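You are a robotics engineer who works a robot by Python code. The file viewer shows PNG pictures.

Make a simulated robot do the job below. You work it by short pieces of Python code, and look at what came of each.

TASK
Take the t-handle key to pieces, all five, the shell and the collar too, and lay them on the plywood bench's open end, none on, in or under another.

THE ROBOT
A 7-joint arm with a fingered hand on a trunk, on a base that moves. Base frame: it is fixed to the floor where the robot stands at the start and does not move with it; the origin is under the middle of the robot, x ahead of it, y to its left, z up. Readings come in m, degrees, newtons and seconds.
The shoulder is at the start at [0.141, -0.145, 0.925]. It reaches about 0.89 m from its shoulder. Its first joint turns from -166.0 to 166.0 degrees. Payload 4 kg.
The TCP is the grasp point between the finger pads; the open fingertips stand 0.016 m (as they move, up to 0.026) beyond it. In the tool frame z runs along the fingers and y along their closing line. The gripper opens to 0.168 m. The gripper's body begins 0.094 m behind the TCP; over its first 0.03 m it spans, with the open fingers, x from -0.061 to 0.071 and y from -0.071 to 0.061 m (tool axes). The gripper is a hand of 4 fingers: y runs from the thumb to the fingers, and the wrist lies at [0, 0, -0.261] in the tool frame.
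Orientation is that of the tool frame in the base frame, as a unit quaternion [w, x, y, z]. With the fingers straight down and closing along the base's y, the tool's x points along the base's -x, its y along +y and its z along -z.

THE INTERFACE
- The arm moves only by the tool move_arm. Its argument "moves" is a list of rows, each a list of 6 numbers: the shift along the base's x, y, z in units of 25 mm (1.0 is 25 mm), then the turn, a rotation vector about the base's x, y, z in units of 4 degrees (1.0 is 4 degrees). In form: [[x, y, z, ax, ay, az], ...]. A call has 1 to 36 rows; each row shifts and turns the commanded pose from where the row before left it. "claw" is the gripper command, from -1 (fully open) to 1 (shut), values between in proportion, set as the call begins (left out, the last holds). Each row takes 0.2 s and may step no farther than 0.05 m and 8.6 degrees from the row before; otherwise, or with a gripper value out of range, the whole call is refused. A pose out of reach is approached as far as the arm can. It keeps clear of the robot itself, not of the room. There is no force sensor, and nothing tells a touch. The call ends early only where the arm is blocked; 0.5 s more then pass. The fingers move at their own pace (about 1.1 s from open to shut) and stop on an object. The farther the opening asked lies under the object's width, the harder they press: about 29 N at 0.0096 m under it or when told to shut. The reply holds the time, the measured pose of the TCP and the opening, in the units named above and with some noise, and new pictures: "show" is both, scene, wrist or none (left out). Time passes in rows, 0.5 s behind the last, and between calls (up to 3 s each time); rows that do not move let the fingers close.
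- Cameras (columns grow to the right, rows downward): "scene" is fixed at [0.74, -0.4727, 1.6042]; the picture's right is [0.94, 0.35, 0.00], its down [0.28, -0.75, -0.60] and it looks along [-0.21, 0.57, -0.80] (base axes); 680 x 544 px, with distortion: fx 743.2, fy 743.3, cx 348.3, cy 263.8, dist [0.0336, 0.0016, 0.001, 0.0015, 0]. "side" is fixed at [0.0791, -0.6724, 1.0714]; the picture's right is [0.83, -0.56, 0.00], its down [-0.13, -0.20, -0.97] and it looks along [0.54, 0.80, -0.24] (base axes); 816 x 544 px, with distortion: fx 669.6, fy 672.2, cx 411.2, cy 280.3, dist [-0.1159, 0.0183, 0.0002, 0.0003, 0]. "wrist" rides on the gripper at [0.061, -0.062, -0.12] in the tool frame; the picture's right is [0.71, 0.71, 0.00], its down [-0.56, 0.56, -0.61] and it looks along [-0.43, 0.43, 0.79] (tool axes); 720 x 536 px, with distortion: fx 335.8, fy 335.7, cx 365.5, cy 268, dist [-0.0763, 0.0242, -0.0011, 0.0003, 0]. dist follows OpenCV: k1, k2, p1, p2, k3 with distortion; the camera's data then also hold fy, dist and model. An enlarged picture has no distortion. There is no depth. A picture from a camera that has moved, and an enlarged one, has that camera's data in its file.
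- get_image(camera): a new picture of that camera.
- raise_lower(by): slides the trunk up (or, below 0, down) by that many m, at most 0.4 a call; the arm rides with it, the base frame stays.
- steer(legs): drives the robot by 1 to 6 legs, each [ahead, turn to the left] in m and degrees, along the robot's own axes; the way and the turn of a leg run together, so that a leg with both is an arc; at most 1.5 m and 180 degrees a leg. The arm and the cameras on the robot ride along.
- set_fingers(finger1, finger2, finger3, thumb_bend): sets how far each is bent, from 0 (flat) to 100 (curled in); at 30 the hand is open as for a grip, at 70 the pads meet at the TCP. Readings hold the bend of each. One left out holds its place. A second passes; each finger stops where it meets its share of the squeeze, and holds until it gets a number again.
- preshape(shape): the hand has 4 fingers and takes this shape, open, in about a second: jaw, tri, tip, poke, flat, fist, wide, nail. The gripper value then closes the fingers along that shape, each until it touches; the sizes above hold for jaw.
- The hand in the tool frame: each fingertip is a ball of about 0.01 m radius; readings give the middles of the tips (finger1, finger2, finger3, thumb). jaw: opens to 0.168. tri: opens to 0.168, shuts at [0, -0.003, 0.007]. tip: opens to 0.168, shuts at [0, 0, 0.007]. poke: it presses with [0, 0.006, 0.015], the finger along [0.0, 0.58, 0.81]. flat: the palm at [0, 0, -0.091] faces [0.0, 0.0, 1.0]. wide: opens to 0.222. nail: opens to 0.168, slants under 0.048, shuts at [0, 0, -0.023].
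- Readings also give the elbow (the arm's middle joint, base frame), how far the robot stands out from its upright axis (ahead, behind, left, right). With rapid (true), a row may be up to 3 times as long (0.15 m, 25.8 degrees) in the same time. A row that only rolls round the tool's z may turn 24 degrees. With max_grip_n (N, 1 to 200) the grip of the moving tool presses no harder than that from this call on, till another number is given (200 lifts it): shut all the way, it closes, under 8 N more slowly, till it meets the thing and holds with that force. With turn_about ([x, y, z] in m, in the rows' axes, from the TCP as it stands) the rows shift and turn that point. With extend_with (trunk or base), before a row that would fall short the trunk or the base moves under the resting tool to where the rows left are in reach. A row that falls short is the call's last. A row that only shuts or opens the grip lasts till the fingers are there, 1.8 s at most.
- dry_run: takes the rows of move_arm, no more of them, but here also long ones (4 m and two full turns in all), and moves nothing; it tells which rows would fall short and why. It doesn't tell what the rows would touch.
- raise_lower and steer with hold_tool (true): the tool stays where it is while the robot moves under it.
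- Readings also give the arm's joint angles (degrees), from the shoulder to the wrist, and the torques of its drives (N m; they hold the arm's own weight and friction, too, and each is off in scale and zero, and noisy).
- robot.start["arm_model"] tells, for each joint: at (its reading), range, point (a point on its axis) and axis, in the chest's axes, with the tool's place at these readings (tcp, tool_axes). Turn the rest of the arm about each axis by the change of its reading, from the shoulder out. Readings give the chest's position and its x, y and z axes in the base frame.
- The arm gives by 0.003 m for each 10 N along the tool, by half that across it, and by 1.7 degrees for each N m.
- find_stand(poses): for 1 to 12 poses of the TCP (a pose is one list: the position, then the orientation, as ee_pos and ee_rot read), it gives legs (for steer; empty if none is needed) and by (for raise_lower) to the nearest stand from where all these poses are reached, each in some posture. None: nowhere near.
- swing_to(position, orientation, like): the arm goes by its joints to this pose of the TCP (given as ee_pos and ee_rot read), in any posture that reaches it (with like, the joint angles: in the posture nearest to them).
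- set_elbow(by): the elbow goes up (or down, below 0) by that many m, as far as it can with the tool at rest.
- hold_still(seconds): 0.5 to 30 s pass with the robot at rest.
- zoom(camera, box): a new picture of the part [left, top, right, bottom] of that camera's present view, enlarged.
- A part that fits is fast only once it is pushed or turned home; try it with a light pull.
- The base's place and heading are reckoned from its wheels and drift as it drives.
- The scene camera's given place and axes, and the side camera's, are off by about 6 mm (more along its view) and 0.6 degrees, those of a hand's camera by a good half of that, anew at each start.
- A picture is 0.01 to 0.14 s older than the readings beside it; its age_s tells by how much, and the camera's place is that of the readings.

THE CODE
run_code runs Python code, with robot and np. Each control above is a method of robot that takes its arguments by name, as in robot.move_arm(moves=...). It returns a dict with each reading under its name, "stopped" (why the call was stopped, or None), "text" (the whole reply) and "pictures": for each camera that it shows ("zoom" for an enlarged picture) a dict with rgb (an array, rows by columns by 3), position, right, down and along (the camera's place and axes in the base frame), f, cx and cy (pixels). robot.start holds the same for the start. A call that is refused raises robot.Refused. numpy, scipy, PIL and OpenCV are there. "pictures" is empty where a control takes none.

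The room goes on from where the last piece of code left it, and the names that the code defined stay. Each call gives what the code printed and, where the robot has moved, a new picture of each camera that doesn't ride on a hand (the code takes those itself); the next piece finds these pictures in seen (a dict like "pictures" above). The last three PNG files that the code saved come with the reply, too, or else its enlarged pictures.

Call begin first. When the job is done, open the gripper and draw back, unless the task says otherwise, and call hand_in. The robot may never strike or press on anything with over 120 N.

Request:
begin()

```text
The code runs in /workdir/runs/start0.
time: 0.0
ee_pos: [0.3745, -0.0978, 1.0427]
ee_rot: [0.0, -0.001, 1.0, -0.001]
gripper_width: 0.1681
shape: jaw
bend: [30.0, 30.0, 30.0, 30.0]
fingertips: [[0.0925, -0.0008, 0.0069], [0.0006, 0.0923, 0.0071], [-0.0927, -0.0003, 0.0068], [0.0005, -0.0937, 0.0067]]
joint angles: [60.9, -59.3, -14.7, 104.8, -45.7, 90.0, -46.0]
joint torques: [0.19, -0.08, -5.7, -8.06, 0.02, 0.04, 0.0]
elbow: [0.1109, -0.1453, 1.2674]
trunk travel left (down, up): [-0.489, 0.101]
robot x, y, heading: [-0.0003, -0.0027, -0.0]
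stands out: [0.479, 0.255, 0.267, 0.267]
chest position: [0.0002, 0.0006, 1.0049]
chest axes: [[1.0, 0.0, 0.0], [0.0, 1.0, 0.0], [0.0, 0.0, 1.0]]
at 0 s; pictures: scene, side
```

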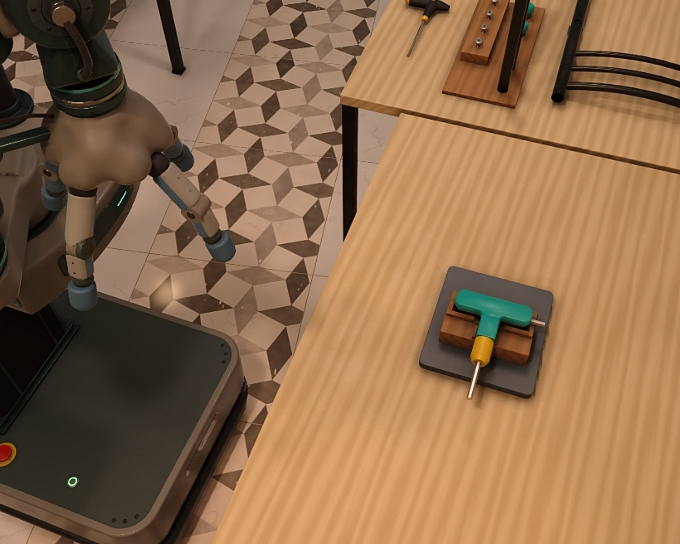

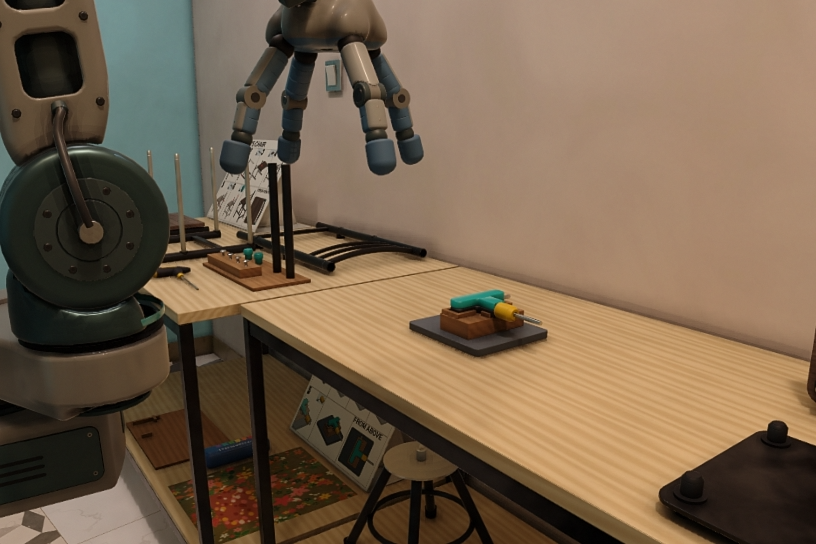

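```python
print(robot.start.keys())
print(robot.start['arm_model'])
from PIL import Image
def save(p,name):
    Image.fromarray(p['rgb']).save(name)
a=robot.zoom(camera='scene',box=[410,260,570,410]); save(a['pictures']['zoom'],'a.png')
print(a['text'])
b=robot.zoom(camera='side',box=[400,260,560,370]); save(b['pictures']['zoom'],'b.png')
c=robot.zoom(camera='side',box=[275,365,425,500]); save(c['pictures']['zoom'],'c.png')
print(a['pictures']['zoom']['rgb'].shape)
```

```text
dict_keys(['stopped', 'text', 'time', 'ee_pos', 'ee_rot', 'gripper_width', 'shape', 'bend', 'fingertips', 'joint angles', 'joint torques', 'elbow', 'trunk travel left (down, up)', 'robot x, y, heading', 'stands out', 'chest position', 'chest axes', 'pictures', 'arm_model'])
{'at': [60.93, -59.27, -14.74, 104.77, -45.69, 89.97, -45.97], 'range': [[-164.0, 164.0], [-135.0, 135.0], [-84.0, 118.0], [2.0, 147.0], [-84.0, 84.0], [-115.0, 115.0], [-172.0, 172.0]], 'point': [[0.06, 0.0, -0.1597], [0.1407, -0.1451, -0.0797], [0.1407, -0.1451, 0.0001], [0.1087, -0.1441, 0.2629], [0.3201, -0.1503, 0.2987], [0.374, -0.0982, 0.2987], [0.374, -0.0982, 0.2287]], 'axis': [[0.0, 0.0, -1.0], [0.0, 0.0, -1.0], [0.0291, 0.9996, 0.0], [0.0291, 0.9996, 0.0], [-0.0005, 0.0, -1.0], [-0.695, 0.719, 0.0003], [-0.0002, 0.0003, -1.0]], 'slides': [False, False, False, False, False, False, False], 'tcp': [0.3739, -0.0982, 0.0379], 'tool_axes': [[-1.0, 0.0001, 0.0002], [0.0001, 1.0, 0.0003], [-0.0002, 0.0003, -1.0]]}
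3.64 times; it has an f, cx and cy of its own
(545, 680, 3)
at 0 s; pictures: a.png, b.png, c.png
```

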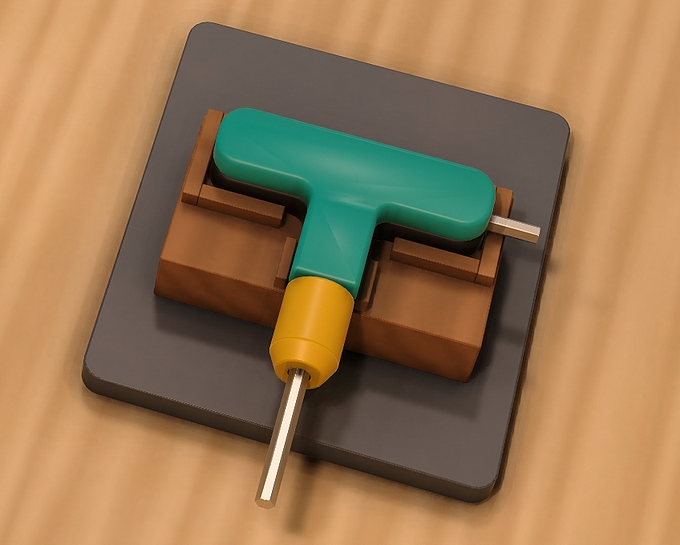

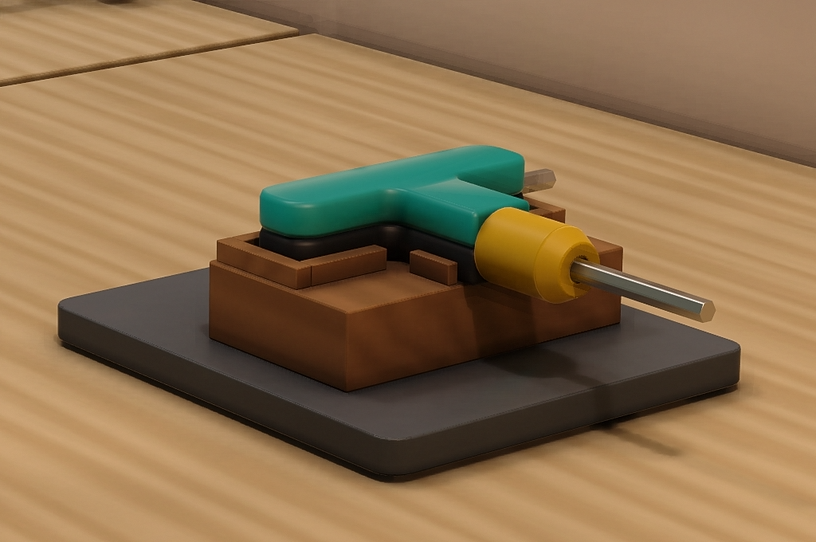

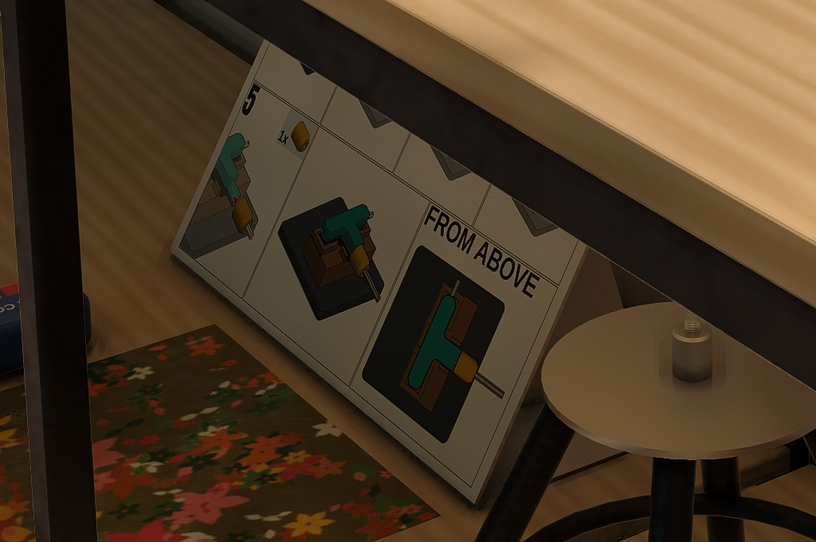

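```python
import cv2
def gam(rgb,g=0.55): return (255*(rgb/255.)**g).astype(np.uint8)
c=robot.zoom(camera='side',box=[285,365,365,450]); Image.fromarray(gam(c['pictures']['zoom']['rgb'])).save('a.png')
w=robot.get_image(camera='wrist'); save(w['pictures']['wrist'],'b.png'); print(w['text']); print({k:v for k,v in w['pictures']['wrist'].items() if k!='rgb'})
c=robot.zoom(camera='side',box=[140,130,340,310]); save(c['pictures']['zoom'],'c.png')
```

```text
taken
{'position': array([ 0.3109, -0.1606,  1.161 ]), 'right': array([-7.068e-01,  7.074e-01, -1.000e-04]), 'down': array([0.5578, 0.5573, 0.6151]), 'along': array([ 0.4352,  0.4347, -0.7884]), 'f': 335.8, 'cx': 365.5, 'cy': 268.0, 'fy': 335.7, 'dist': array([-0.0763,  0.0242, -0.0011,  0.0003,  0.    ]), 'model': 'radial', 'age_s': 0.046}
at 0 s; pictures: a.png, b.png, c.png
```

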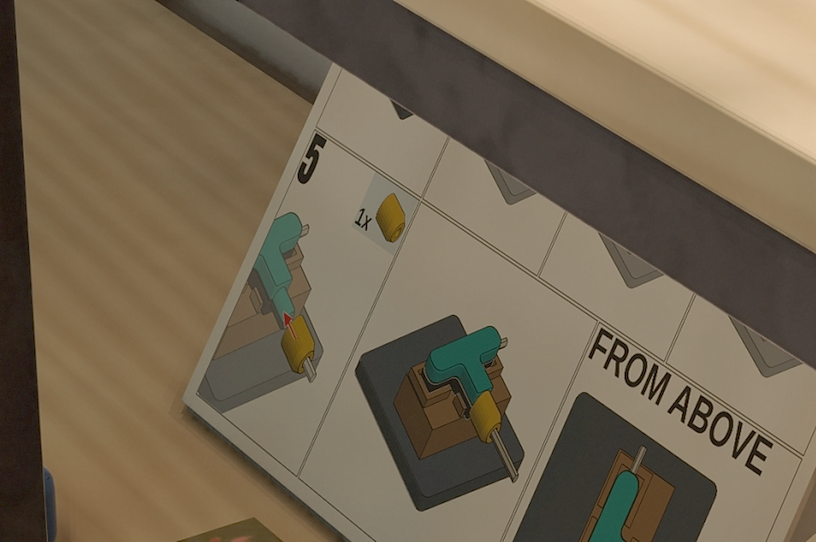

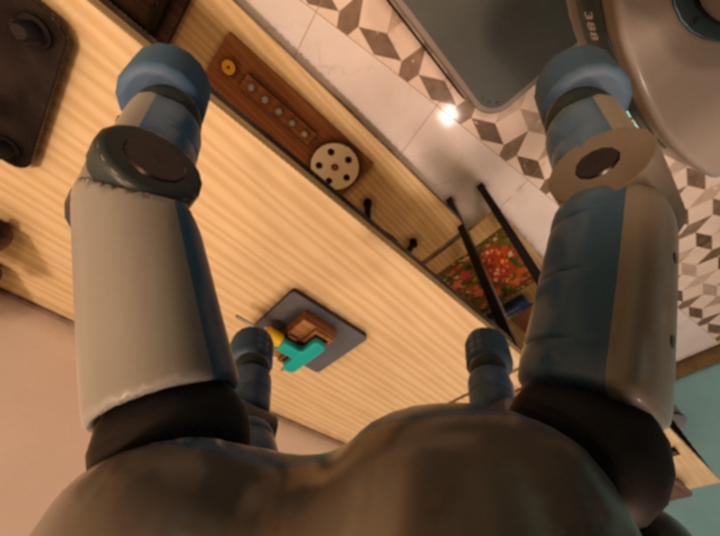

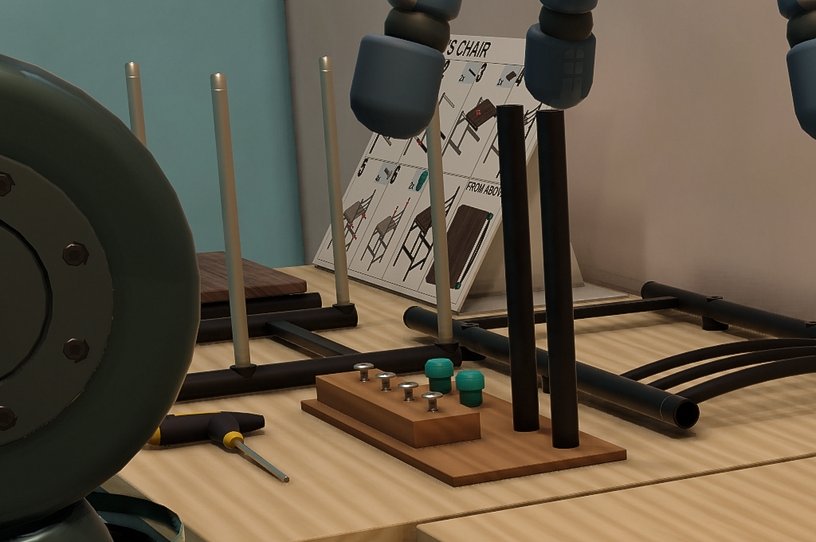

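```python
from scipy.spatial.transform import Rotation as R
np.set_printoptions(precision=4,suppress=True)
def ray(p,u,v):
    fx=p['f'];fy=p.get('fy',fx)
    if 'dist' in p and p['dist'] is not None:
        K=np.array([[fx,0,p['cx']],[0,fy,p['cy']],[0,0,1.]])
        x,y=cv2.undistortPointsIter(np.array([[[u,v]]],float),K,np.array(p['dist'],float),None,None,(3,50,1e-9))[0,0]
    else: x,y=(u-p['cx'])/fx,(v-p['cy'])/fy
    d=np.array(p['along'])+x*np.array(p['right'])+y*np.array(p['down'])
    return np.array(p['position'],float),d/np.linalg.norm(d)
def proj(p,X):
    X=np.atleast_2d(X)-np.array(p['position'])
    c=np.stack([X@p['right'],X@p['down'],X@p['along']],1)
    fx=p['f'];fy=p.get('fy',fx)
    K=np.array([[fx,0,p['cx']],[0,fy,p['cy']],[0,0,1.]])
    d=np.array(p['dist'],float) if p.get('dist') is not None else np.zeros(5)
    return cv2.projectPoints(c,np.zeros(3),np.zeros(3),K,d)[0][:,0]
def onz(p,u,v,z):
    o,d=ray(p,u,v); return o+d*(z-o[2])/d[2]
def tri(*obs):
    A=np.zeros((3,3));b=np.zeros(3);rs=[]
    for p,u,v in obs:
        o,d=ray(p,u,v);M=np.eye(3)-np.outer(d,d);A+=M;b+=M@o;rs.append((o,M))
    X=np.linalg.solve(A,b)
    return X,[round(float(np.linalg.norm(M@(X-o))),4) for o,M in rs]
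A=a['pictures']['zoom'];B=b['pictures']['zoom']
print({k:v for k,v in A.items() if k!='rgb'})
print({k:v for k,v in B.items() if k!='rgb'})
S0=robot.start['pictures']['scene'];D0=robot.start['pictures']['side']
print({k:v for k,v in S0.items() if k!='rgb'})
print('rod tip',tri((A,265,501),(B,707,311)))
print('short tip',tri((A,539,235),(B,551,178)))
print('block near-left bottom',tri((A,155,293),(B,348,390)))
print('block near-left top',tri((A,160,259),(B,348,313)))
print('block near-right bottom',tri((A,468,382),(B,620,322)))
print('block near-right top',tri((A,480,347),(B,623,246)))
print('collar mouth',tri((A,298,374),(B,581,271)))
print('bench corner',tri((S0,401,114),(D0,243,304)))
print('bench2 corner',tri((S0,341,95),(D0,178,314)))
```

```text
{'position': array([ 0.74  , -0.4727,  1.6042]), 'right': array([0.9368, 0.3498, 0.    ]), 'down': array([ 0.2789, -0.7468, -0.6038]), 'along': array([-0.2112,  0.5656, -0.7972]), 'f': 2707.5, 'cx': -174.2, 'cy': 14.1, 'age_s': 0.036}
{'position': array([ 0.0791, -0.6724,  1.0714]), 'right': array([ 0.8287, -0.5597,  0.    ]), 'down': array([-0.1348, -0.1996, -0.9706]), 'along': array([ 0.5433,  0.8043, -0.2409]), 'f': 3287.0, 'cx': 67.3, 'cy': 99.9, 'age_s': 0.029}
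{'position': array([ 0.74  , -0.4727,  1.6042]), 'right': array([0.9368, 0.3498, 0.    ]), 'down': array([ 0.2789, -0.7468, -0.6038]), 'along': array([-0.2112,  0.5656, -0.7972]), 'f': 743.2, 'cx': 348.3, 'cy': 263.8, 'fy': 743.3, 'dist': array([0.0336, 0.0016, 0.001 , 0.0015, 0.    ]), 'model': 'radial', 'age_s': 0.036}
rod tip (array([ 0.7318, -0.0323,  0.787 ]), [0.0001, 0.0001])
short tip (array([0.7964, 0.1046, 0.7854]), [0.0, 0.0])
block near-left bottom (array([0.6719, 0.0552, 0.7499]), [0.0001, 0.0001])
block near-left top (array([0.6714, 0.0549, 0.7741]), [0.0002, 0.0002])
block near-right bottom (array([0.7874, 0.0598, 0.7491]), [0.0004, 0.0004])
block near-right top (array([0.7868, 0.0592, 0.7746]), [0.0004, 0.0004])
collar mouth (array([0.7301, 0.0186, 0.7865]), [0.0002, 0.0002])
bench corner (array([0.4819, 0.4801, 0.7341]), [0.0009, 0.0009])
bench2 corner (array([0.3651, 0.4948, 0.7304]), [0.0007, 0.0007])
at 0 s; pictures: none, as the robot has not moved
```

```python
def topmap(p,x0,x1,y0,y1,z,res,grid=0.01,g=1.0):
    # picture: right = +x, up = +y
    xs=np.arange(x0,x1,res);ys=np.arange(y1,y0,-res)
    X,Y=np.meshgrid(xs,ys)
    P=np.stack([X.ravel(),Y.ravel(),np.full(X.size,z)],1)
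    Q=P-np.array(p['position']); c=np.stack([Q@p['right'],Q@p['down'],Q@p['along']],1)
    x=c[:,0]/c[:,2];y=c[:,1]/c[:,2]
    if p.get('dist') is not None:
        k1,k2,p1,p2,k3=p['dist'];r2=x*x+y*y;f=1+k1*r2+k2*r2*r2+k3*r2**3
        x,y=x*f+2*p1*x*y+p2*(r2+2*x*x),y*f+p1*(r2+2*y*y)+2*p2*x*y
    u=(x*p['f']+p['cx']);v=(y*p.get('fy',p['f'])+p['cy'])
    u[c[:,2]<=0]=-1e4
    im=cv2.remap(gam(p['rgb'],g),u.reshape(X.shape).astype(np.float32),v.reshape(X.shape).astype(np.float32),cv2.INTER_CUBIC)
    if grid:
        ov=im.copy()
        for gx in np.arange(np.ceil(x0/grid),np.floor(x1/grid)+1)*grid:
            i=int(round((gx-x0)/res));cv2.line(ov,(i,0),(i,im.shape[0]),(255,255,255),1)
        for gy in np.arange(np.ceil(y0/grid),np.floor(y1/grid)+1)*grid:
            j=int(round((y1-gy)/res));cv2.line(ov,(0,j),(im.shape[1],j),(255,255,255),1)
        im=cv2.addWeighted(im,0.75,ov,0.25,0)
        for gx in np.arange(np.ceil(x0/grid),np.floor(x1/grid)+1)*grid:
            i=int(round((gx-x0)/res));cv2.putText(im,'%.2f'%gx,(i-14,12),0,0.36,(0,0,255),1)
        for gy in np.arange(np.ceil(y0/grid),np.floor(y1/grid)+1)*grid:
            j=int(round((y1-gy)/res));cv2.putText(im,'%.2f'%gy,(0,j+4),0,0.36,(0,0,255),1)
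    return im
Image.fromarray(topmap(S0,0.3,1.2,-0.4,0.7,0.737,0.0013,0.1)).save('a.png')
Image.fromarray(topmap(D0,0.3,1.2,-0.7,0.7,0.737,0.0016,0.1)).save('b.png')
z=robot.zoom(camera='scene',box=[440,285,553,376])['pictures']['zoom']
Image.fromarray(topmap(z,0.66,0.81,-0.04,0.14,0.787,0.0002,0.01)).save('c.png')
```

```text
at 0 s; pictures: a.png, b.png, c.png
```

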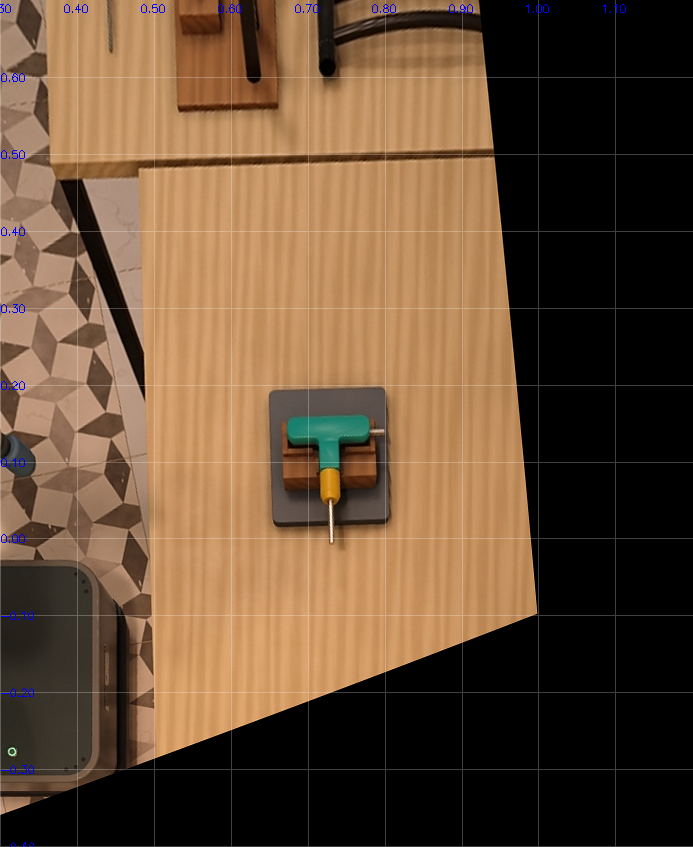

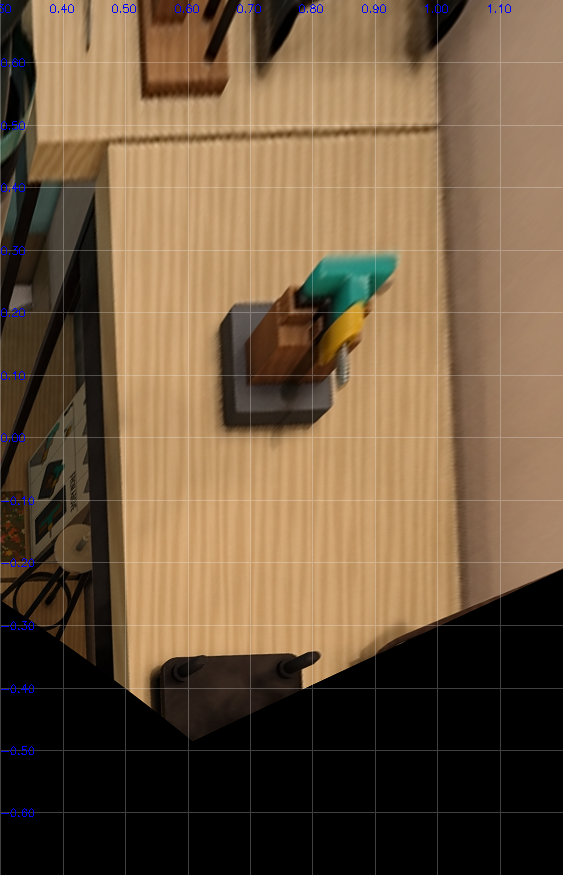

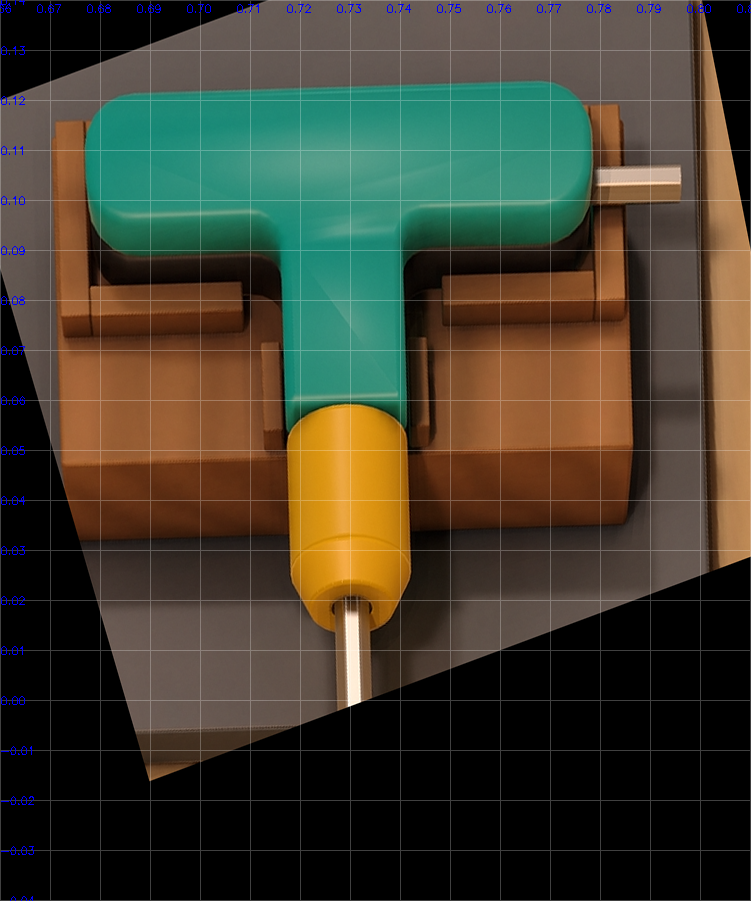

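```python
last={}
def upd(r):
    global last
    if 'ee_pos' in r: last=r
    return r
def Rq(q): return R.from_quat([q[1],q[2],q[3],q[0]])
def qR(r): q=r.as_quat(); return [q[3],q[0],q[1],q[2]]
DOWN=R.from_matrix(np.array([[-1,0,0],[0,1,0],[0,0,-1.]]).T)
def yawR(deg): return R.from_euler('z',deg,degrees=True)*DOWN
def rows_to(p0,r0,p1,r1,step=0.03,astep=7):
    dp=np.array(p1)-np.array(p0); rv=(r1*r0.inv()).as_rotvec(degrees=True)
    n=int(max(1,np.ceil(np.linalg.norm(dp)/step),np.ceil(np.linalg.norm(rv)/astep)))
    return [list(map(float,np.r_[dp/n/0.025,rv/n/4]))]*n
def st(r=None):
    r=r or last
    Rm=Rq(r['ee_rot']);e=(Rm*DOWN.inv()).as_euler('zyx',degrees=True)
    print('t',r['time'],'pos',np.array(r['ee_pos']),'yaw/p/r',e.round(1),'w',r['gripper_width'],'bend',r['bend'],'stop',r['stopped'])
def tips(r=None):
    r=r or last
    return Rq(r['ee_rot']).apply(np.array(r['fingertips']))+np.array(r['ee_pos'])
upd(robot.start)
p0=np.array(last['ee_pos']);r0=Rq(last['ee_rot'])
for yaw in (90,-90):
    rows=rows_to(p0,r0,[0.73,0.037,0.9],yawR(yaw),0.1,30)+rows_to([0.73,0.037,0.9],yawR(yaw),[0.73,0.037,0.78],yawR(yaw),0.1)+rows_to([0.73,0.037,0.78],yawR(yaw),[0.73,-0.15,0.75],yawR(yaw),0.1)
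    print(yaw,robot.dry_run(moves=rows)['text'])
r=upd(robot.preshape(shape='tip'));print(r['text'])
```

```text
90 every row is in reach
fingertips at the last pose, as now bent (base frame): [[0.729, -0.243, 0.743], [0.636, -0.15, 0.743], [0.73, -0.057, 0.743], [0.822, -0.15, 0.743]]
-90 every row is in reach
fingertips at the last pose, as now bent (base frame): [[0.73, -0.057, 0.743], [0.822, -0.15, 0.743], [0.729, -0.243, 0.743], [0.636, -0.15, 0.743]]
time: 0.9
ee_pos: [0.3745, -0.0978, 1.0427]
ee_rot: [0.0, -0.001, 1.0, -0.001]
gripper_width: 0.1681
shape: tip
bend: [9.0, 30.0, 9.0, 30.0]
fingertips: [[0.1196, 0.0006, -0.0091], [0.0006, 0.0923, 0.0071], [-0.12, 0.0001, -0.0087], [0.0005, -0.0937, 0.0067]]
joint angles: [60.9, -59.3, -14.7, 104.8, -45.7, 90.0, -46.0]
joint torques: [0.17, -0.09, -5.77, -8.01, 0.01, 0.04, -0.01]
elbow: [0.1109, -0.1453, 1.2674]
trunk travel left (down, up): [-0.489, 0.101]
robot x, y, heading: [-0.0003, -0.0027, -0.0]
stands out: [0.507, 0.255, 0.267, 0.267]
chest position: [0.0002, 0.0006, 1.0049]
chest axes: [[1.0, 0.0, 0.0], [0.0, 1.0, 0.0], [0.0, 0.0, 1.0]]
at 1 s; pictures: scene, side
```

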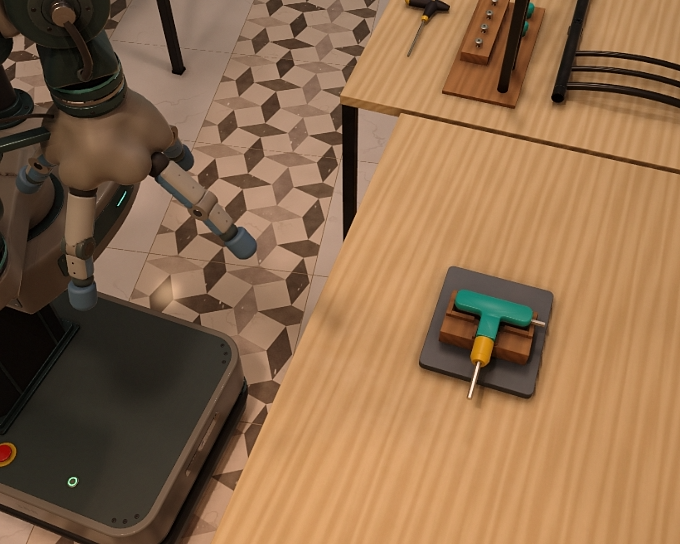

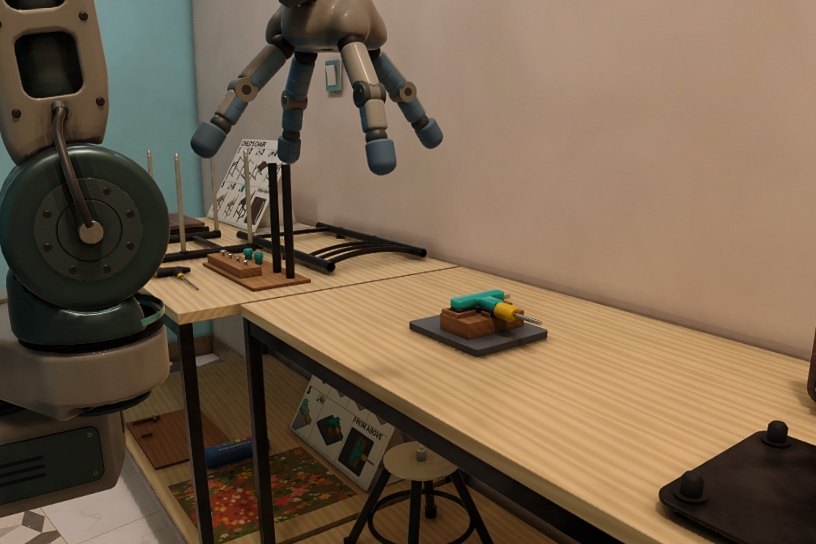

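```python
def move(rows,**kw):
    r=upd(robot.move_arm(moves=rows,**kw))
    if r['stopped']: print('STOPPED',r['stopped'])
    return r
def goto(p,rot=None,step=0.03,astep=7,**kw):
    p0=np.array(last['ee_pos']);r0=Rq(last['ee_rot'])
    rows=rows_to(p0,r0,p,rot if rot is not None else r0,step,astep)
    while rows:
        r=move(rows[:36],**kw);rows=rows[36:]
        if r['stopped']: break
    return r
def rel(d,step=0.01,**kw):
    d=np.array(d,float);n=int(max(1,np.ceil(np.linalg.norm(d)/step-1e-9)))
    return move([list(map(float,np.r_[d/n/0.025,0,0,0]))]*n,**kw)
def img(cam): return robot.get_image(camera=cam)['pictures'][cam]
def zoom(cam,box): return robot.zoom(camera=cam,box=[float(x) for x in box])['pictures']['zoom']
def zat(cam,X,half=60):
    p={'scene':S0,'side':D0}.get(cam) or img('wrist')
    u,v=proj(p,X)[0];H,W=p['rgb'].shape[:2]
    hw=half;hh=half*H/W
    u=min(max(u,hw),W-hw);v=min(max(v,hh),H-hh)
    return zoom(cam,[u-hw,v-hh,u+hw,v+hh])
goto([0.6,-0.1,1.08],yawR(-90));st();print(last['joint angles'],last['trunk travel left (down, up)'])
W1=img('wrist');save(W1,'a.png')
```

```text
t 4.2 pos [ 0.5989 -0.1009  1.0803] yaw/p/r [-90.2  -0.1   0.1] w 0.1681 bend [5.0, 30.0, 5.0, 30.0] stop None
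[35.6, -35.0, 23.2, 51.4, 0.6, 105.2, -1.1] [-0.489, 0.101]
at 4 s; pictures: scene, side, a.png
```

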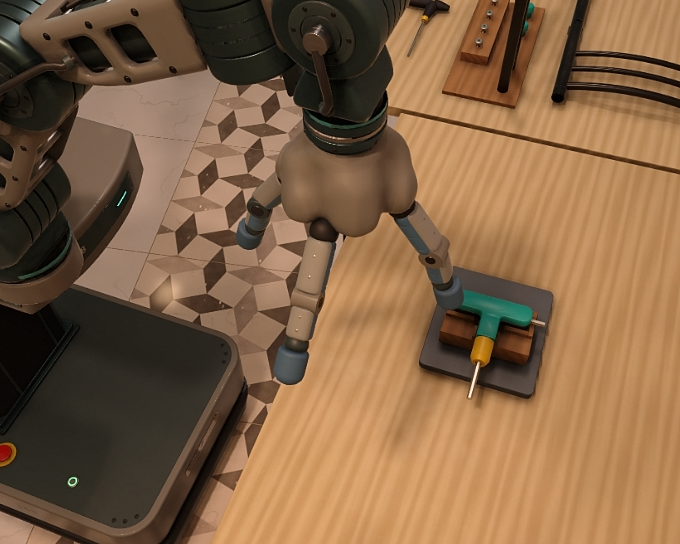

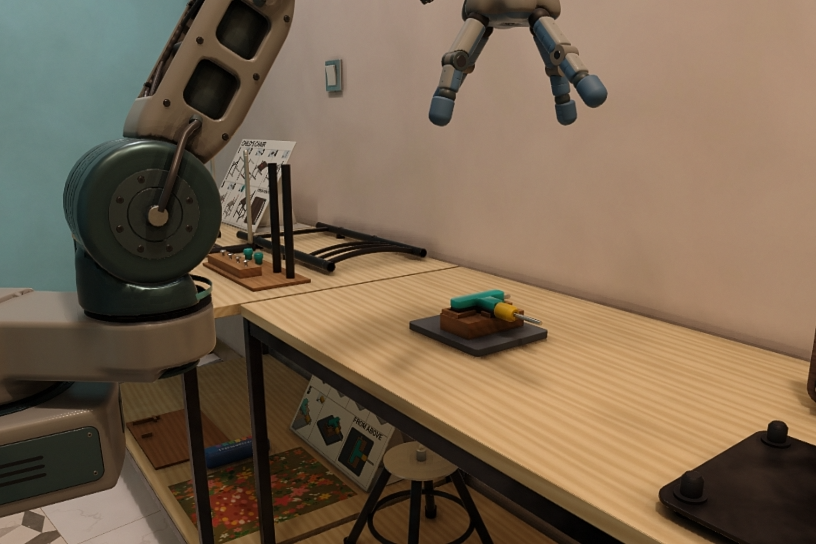

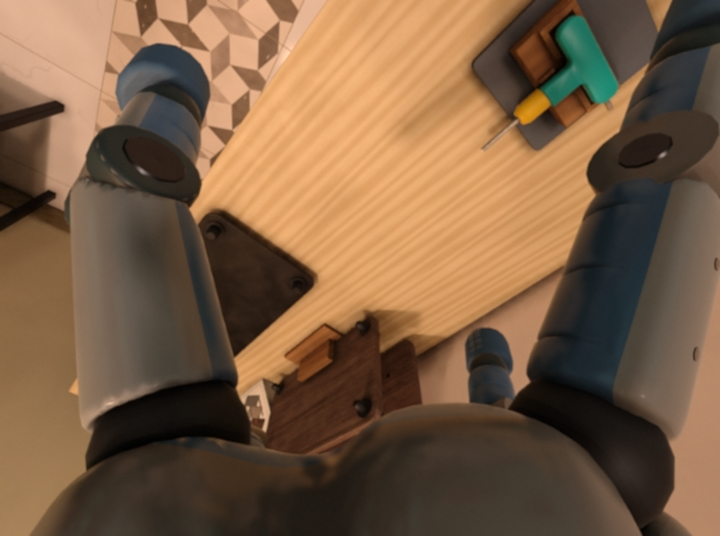

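```python
def claw_for(w): return float(np.clip(1-2*w/0.168,-1,1))
YAW=-90+1.8
goto([0.70,0.03,0.93],yawR(YAW),claw=claw_for(0.05))
goto([0.73,0.035,0.85],yawR(YAW),step=0.02);st();print(last['fingertips']);print(tips());print(last['joint angles'],last['trunk travel left (down, up)'])
def overlay(p,pts,r=None,col=(255,0,0),g=1.0):
    im=gam(p['rgb'],g).copy()
    for X in np.atleast_2d(pts):
        u,v=proj(p,X)[0]
        if abs(u)>5000 or abs(v)>5000: continue
        cv2.drawMarker(im,(int(round(u)),int(round(v))),col,cv2.MARKER_CROSS,10,1)
        if r:
            d=(X-np.array(p['position']))@p['along']; cv2.circle(im,(int(round(u)),int(round(v))),int(abs(p['f']*r/d)),col,1)
    return im
def sv(im,n): Image.fromarray(im).save(n)
T1=tips()
zs=zat('scene',[0.73,0.04,0.82],70);zd=zat('side',[0.73,0.04,0.82],80);W2=img('wrist')
sv(overlay(zs,T1,0.01),'a.png');sv(overlay(zd,T1,0.01),'b.png');sv(overlay(W2,np.r_[T1,[[0.7318,-0.0323,0.787],[0.7964,0.1046,0.7854],[0.7301,0.0186,0.7865]]]),'c.png')
```

```text
t 7.9 pos [0.73   0.0328 0.8497] yaw/p/r [-88.1  -0.2   0.2] w 0.0501 bend [5.0, 58.0, 5.0, 58.0] stop None
[[0.1237, 0.0003, -0.0117], [0.0001, 0.0353, 0.0074], [-0.124, 0.0001, -0.0128], [-0.0001, -0.0333, 0.0064]]
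[[ 0.7261  0.1564  0.8617]
 [ 0.7653  0.0341  0.8424]
 [ 0.7343 -0.0912  0.8622]
 [ 0.6967  0.0316  0.8432]]
[15.8, -24.5, 51.9, 51.2, -0.2, 76.7, 6.9] [-0.489, 0.101]
at 8 s; pictures: scene, side, a.png, b.png, c.png
```

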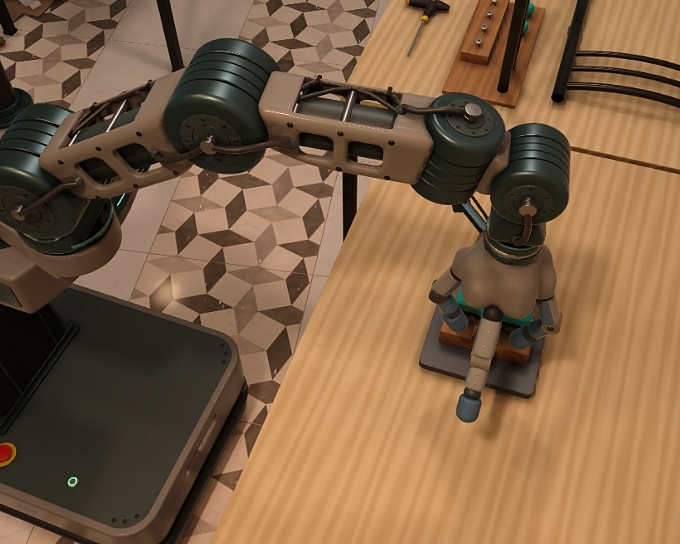

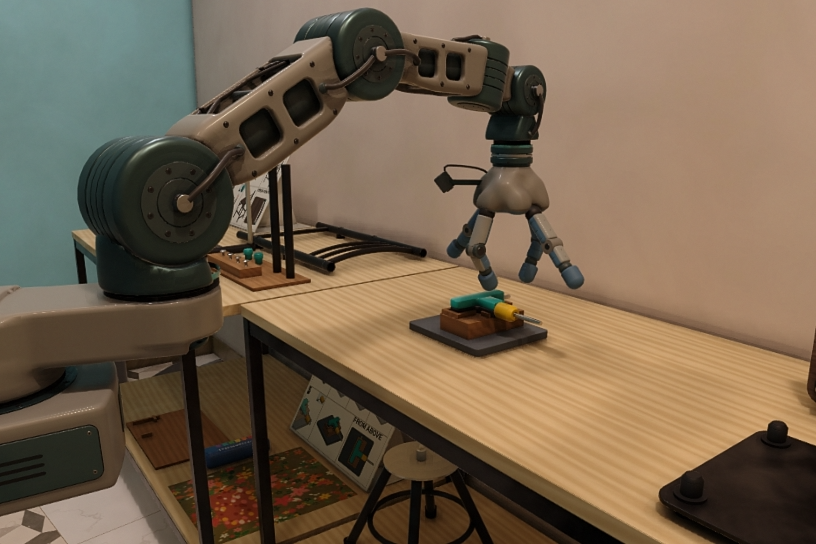

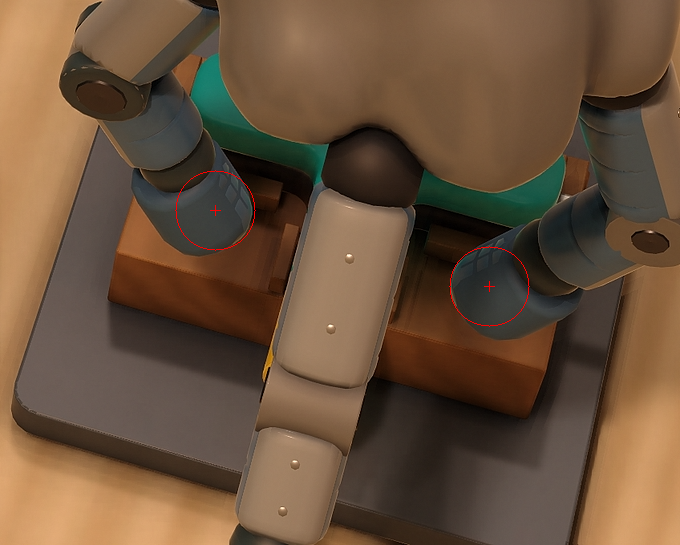

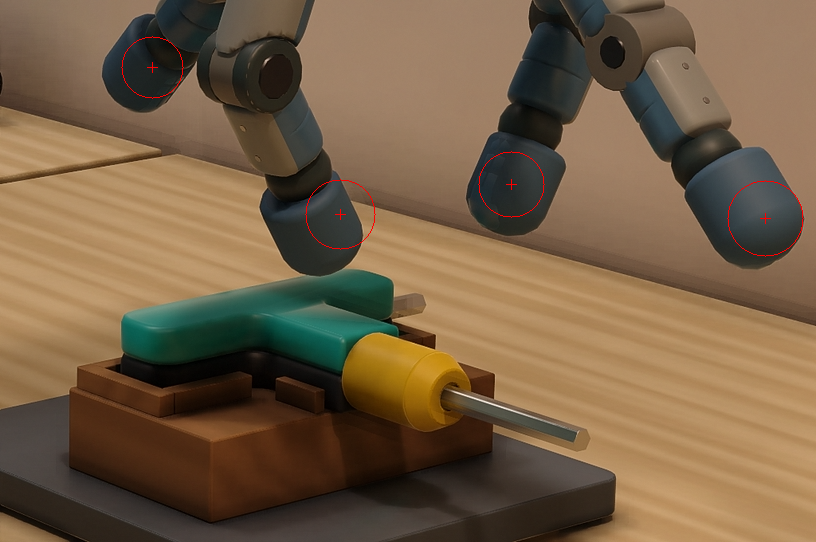

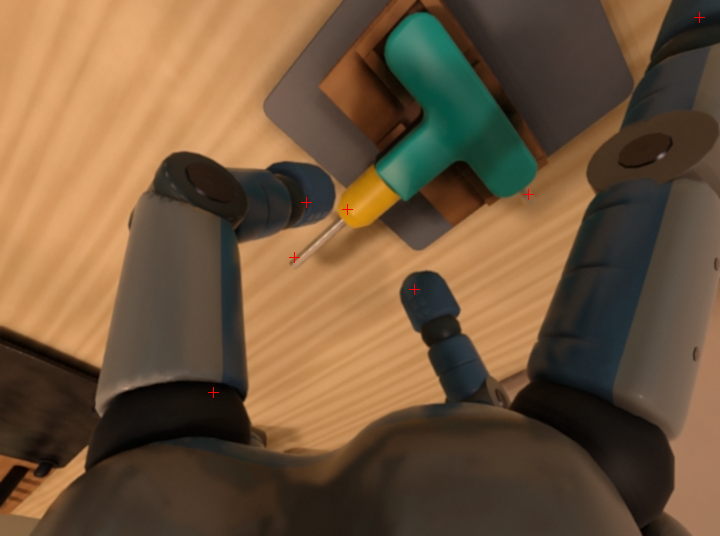

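```python
print(tri((zs,205,205),(zd,320,232)),tri((zs,500,290),(zd,509,195)))
print((tri((zs,205,205),(zd,320,232))[0]+tri((zs,500,290),(zd,509,195))[0])/2,(T1[1]+T1[3])/2)
views=[]
def wview(X=[0.735,0.045,0.785],half=170):
    robot.hold_still(seconds=0.5)
    z=zat('wrist',X,half); views.append(z); return z
goto([0.73,0.035,0.88],yawR(YAW),claw=-1)
z=wview();save(z,'a.png')
goto([0.73,0.035,0.88],yawR(0));z=wview();save(z,'b.png')
goto([0.73,0.035,0.88],yawR(90));z=wview();save(z,'c.png');st();print(last['joint angles'])
```

```text
(array([0.6935, 0.0359, 0.8375]), [0.0001, 0.0001]) (array([0.7681, 0.0373, 0.8379]), [0.0003, 0.0003])
[0.7308 0.0366 0.8377] [0.731  0.0329 0.8428]
t 16.0 pos [0.7292 0.0357 0.8789] yaw/p/r [90.2  0.1  0.2] w 0.1673 bend [5.0, 30.0, 5.0, 29.0] stop None
[22.8, -30.2, 59.7, 31.1, -23.8, 89.2, -148.8]
at 17 s; pictures: scene, side, a.png, b.png, c.png
```

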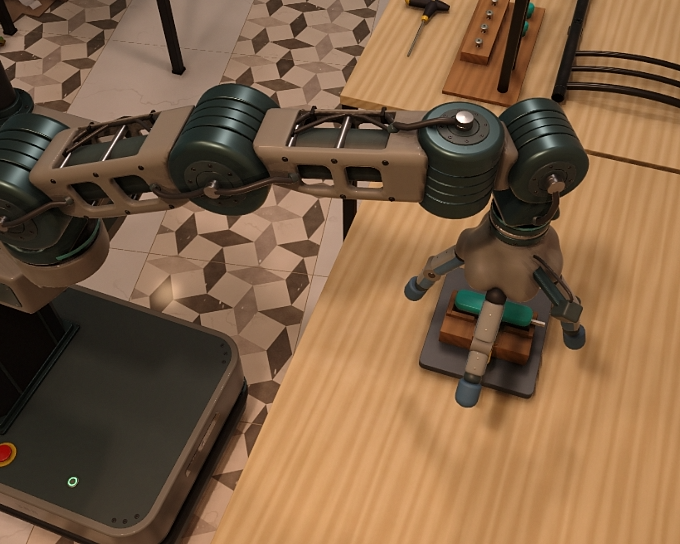

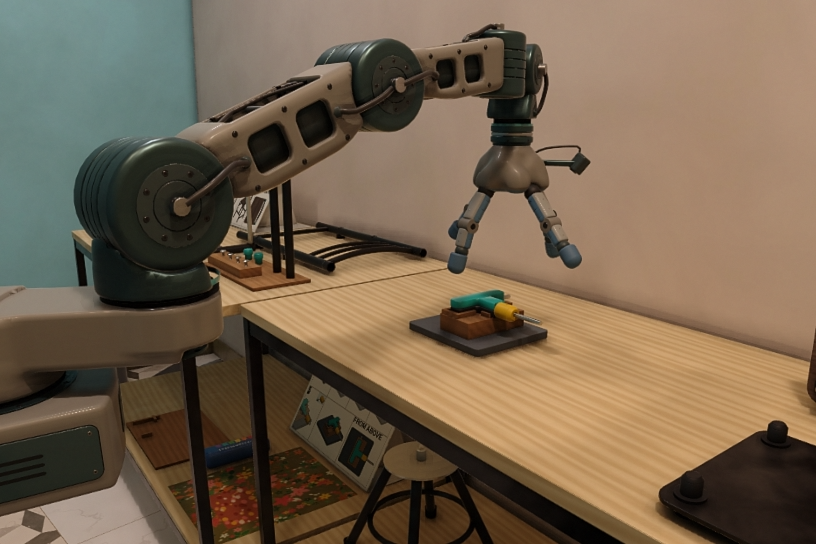

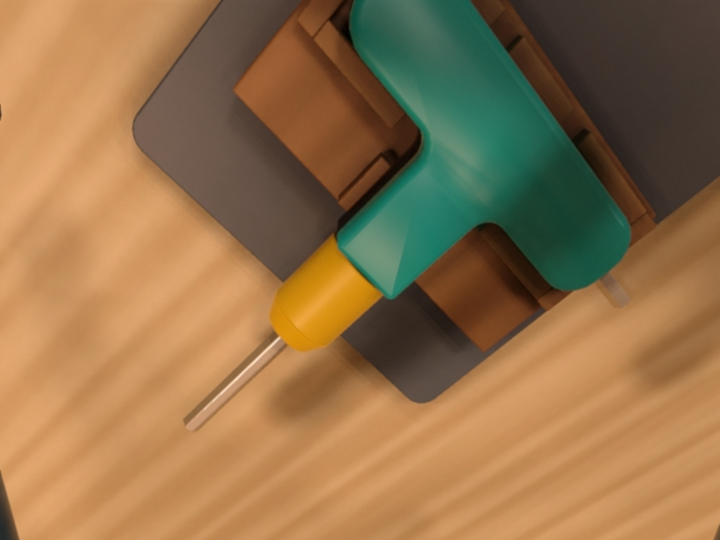

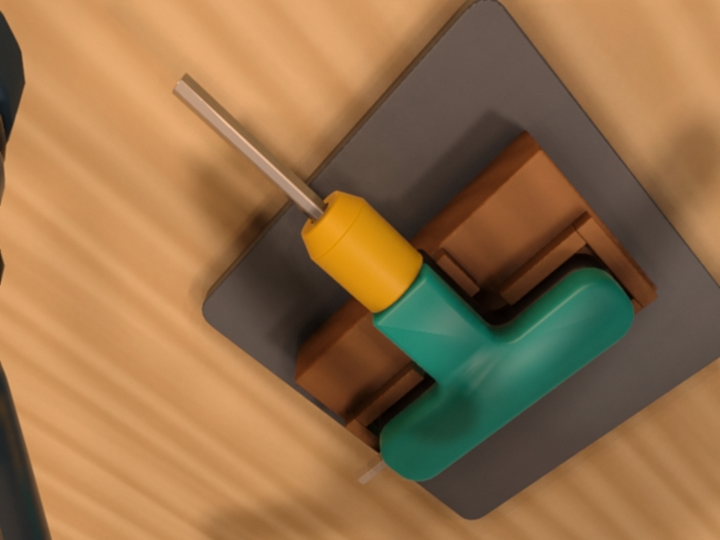

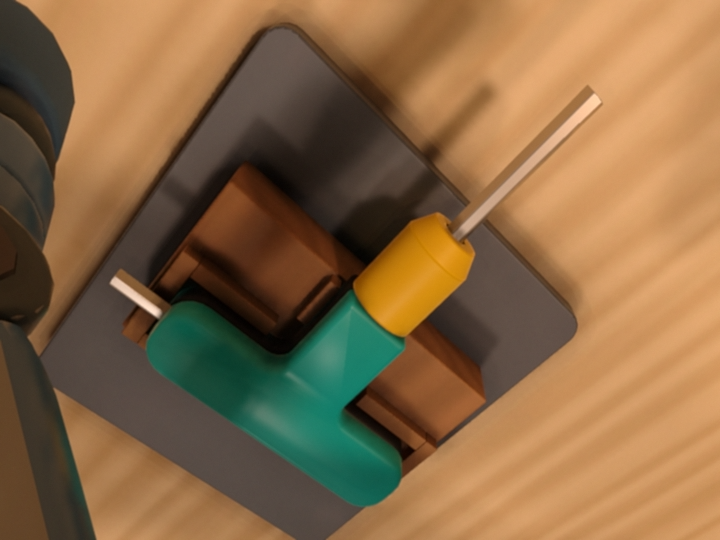

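```python
from scipy.optimize import least_squares
Pfix={'tip':[0.7318,-0.0323,0.787],'short':[0.7964,0.1046,0.7854],'bl':[0.6714,0.0549,0.7741],'br':[0.7868,0.0592,0.7746]}
obs=[(0,'tip',189,426),(1,'tip',180,84),(2,'tip',594,96),
     (0,'short',622,302),(1,'short',362,481),(2,'short',116,276),
     (0,'bl',234,91),(1,'bl',541,150),(2,'bl',485,400),
     (0,'br',485,351),(1,'br',295,381),(2,'br',243,164)]
for k in Pfix: print(k,tri(*[(views[i],u,v) for i,n,u,v in obs if n==k]),Pfix[k])
def corr(p,c):
    q=dict(p);M=np.array([p['right'],p['down'],p['along']]).T
    q['position']=np.array(p['position'])+M@c[:3]
    M2=M@R.from_rotvec(c[3:]).as_matrix()
    q['right'],q['down'],q['along']=M2.T
    return q
def res(x):
    c=x[:6];off=x[6:9];rot=R.from_rotvec(x[9:12]);c0=np.array([0.73,0.05,0.78]);out=[]
    for i,n,u,v in obs:
        X=rot.apply(np.array(Pfix[n])-c0)+c0+off
        out+=list((proj(corr(views[i],c),X)[0]-[u,v])/2.0)
    out+=list(c[:3]/0.003)+list(c[3:]/0.005)+list(off/0.008)+list(x[9:12]/0.01)
    return np.array(out)
s=least_squares(res,np.zeros(12));print(s.x,res(s.x).round(1));print(np.sqrt(np.diag(np.linalg.inv(s.jac.T@s.jac))))
```

```text
tip (array([ 0.7293, -0.035 ,  0.7933]), [0.0024, 0.0029, 0.0039]) [0.7318, -0.0323, 0.787]
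short (array([0.7929, 0.1014, 0.7937]), [0.0022, 0.0035, 0.0047]) [0.7964, 0.1046, 0.7854]
bl (array([0.6694, 0.0534, 0.7805]), [0.0031, 0.0029, 0.0041]) [0.6714, 0.0549, 0.7741]
br (array([0.7856, 0.0554, 0.7767]), [0.0041, 0.0052, 0.0083]) [0.7868, 0.0592, 0.7746]
[-0.0038  0.0009  0.0015  0.0075 -0.0005 -0.0028 -0.001  -0.0036  0.0039
 -0.0027  0.0115 -0.0084] [ 2.5  0.1  0.4 -2.8  0.6  0.7  2.1  0.4 -2.3 -3.9 -0.3 -2.4  1.6  1.6
 -0.9 -2.4  1.1  0.4  0.4  1.5 -1.  -2.3 -4.7  8.  -1.3  0.3  0.5  1.5
 -0.1 -0.6 -0.1 -0.5  0.5 -0.3  1.1 -0.8]
[0.0011 0.0019 0.0023 0.0042 0.0044 0.0044 0.0002 0.0002 0.0029 0.0072
 0.0069 0.005 ]
at 17 s; pictures: none, as the robot has not moved
```

```python
s=least_squares(res,np.zeros(12),loss='soft_l1');print(s.x,res(s.x).round(1))
WC=s.x[:6]
OFF=np.array([-0.0005,-0.0036,0.0045])
def fix(p):
    q=dict(p);q['position']=np.array(p['position'])+OFF;return q
S1=fix(S0);D1=fix(D0)
def Z(cam,X,half=60):
    if cam=='wrist': return corr(zat(cam,X,half),WC)
    return fix(zat(cam,np.array(X)-OFF,half))
goto([0.729,0.033,0.88],yawR(YAW),claw=claw_for(0.05))
goto([0.729,0.033,0.83],yawR(YAW),step=0.015)
goto([0.729,0.033,0.80],yawR(YAW),step=0.008);st();print(tips())
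def look3(X,hs=60,hd=70,hw=150,pts=None):
    global zs,zd,zw
    zs=Z('scene',X,hs);zd=Z('side',X,hd);zw=Z('wrist',X,hw)
    for p,n in((zs,'a.png'),(zd,'b.png'),(zw,'c.png')):
        sv(overlay(p,pts) if pts is not None else p['rgb'],n)
look3([0.729,0.033,0.79],pts=tips()[[1,3]])
```

```text
[-0.0035 -0.0001  0.0007  0.0022 -0.0007 -0.0015 -0.0015 -0.0034  0.0046
 -0.0004  0.0042 -0.0043] [ 2.2 -0.2  0.3 -2.1 -0.2  1.9  2.1 -0.4 -1.4 -3.6 -0.5  0.   0.3  1.2
 -0.9 -2.9  1.1  0.5  0.2  1.  -0.4 -1.8 -5.3 10.  -1.2 -0.   0.2  0.4
 -0.1 -0.3 -0.2 -0.4  0.6 -0.   0.4 -0.4]
t 24.7 pos [0.7289 0.0324 0.7991] yaw/p/r [-88.2   0.2  -0. ] w 0.0504 bend [4.0, 58.0, 4.0, 58.0] stop None
[[ 0.7241  0.156   0.8119]
 [ 0.7631  0.0334  0.7915]
 [ 0.7329 -0.0911  0.8114]
 [ 0.694   0.0313  0.7933]]
at 25 s; pictures: scene, side, a.png, b.png, c.png
```

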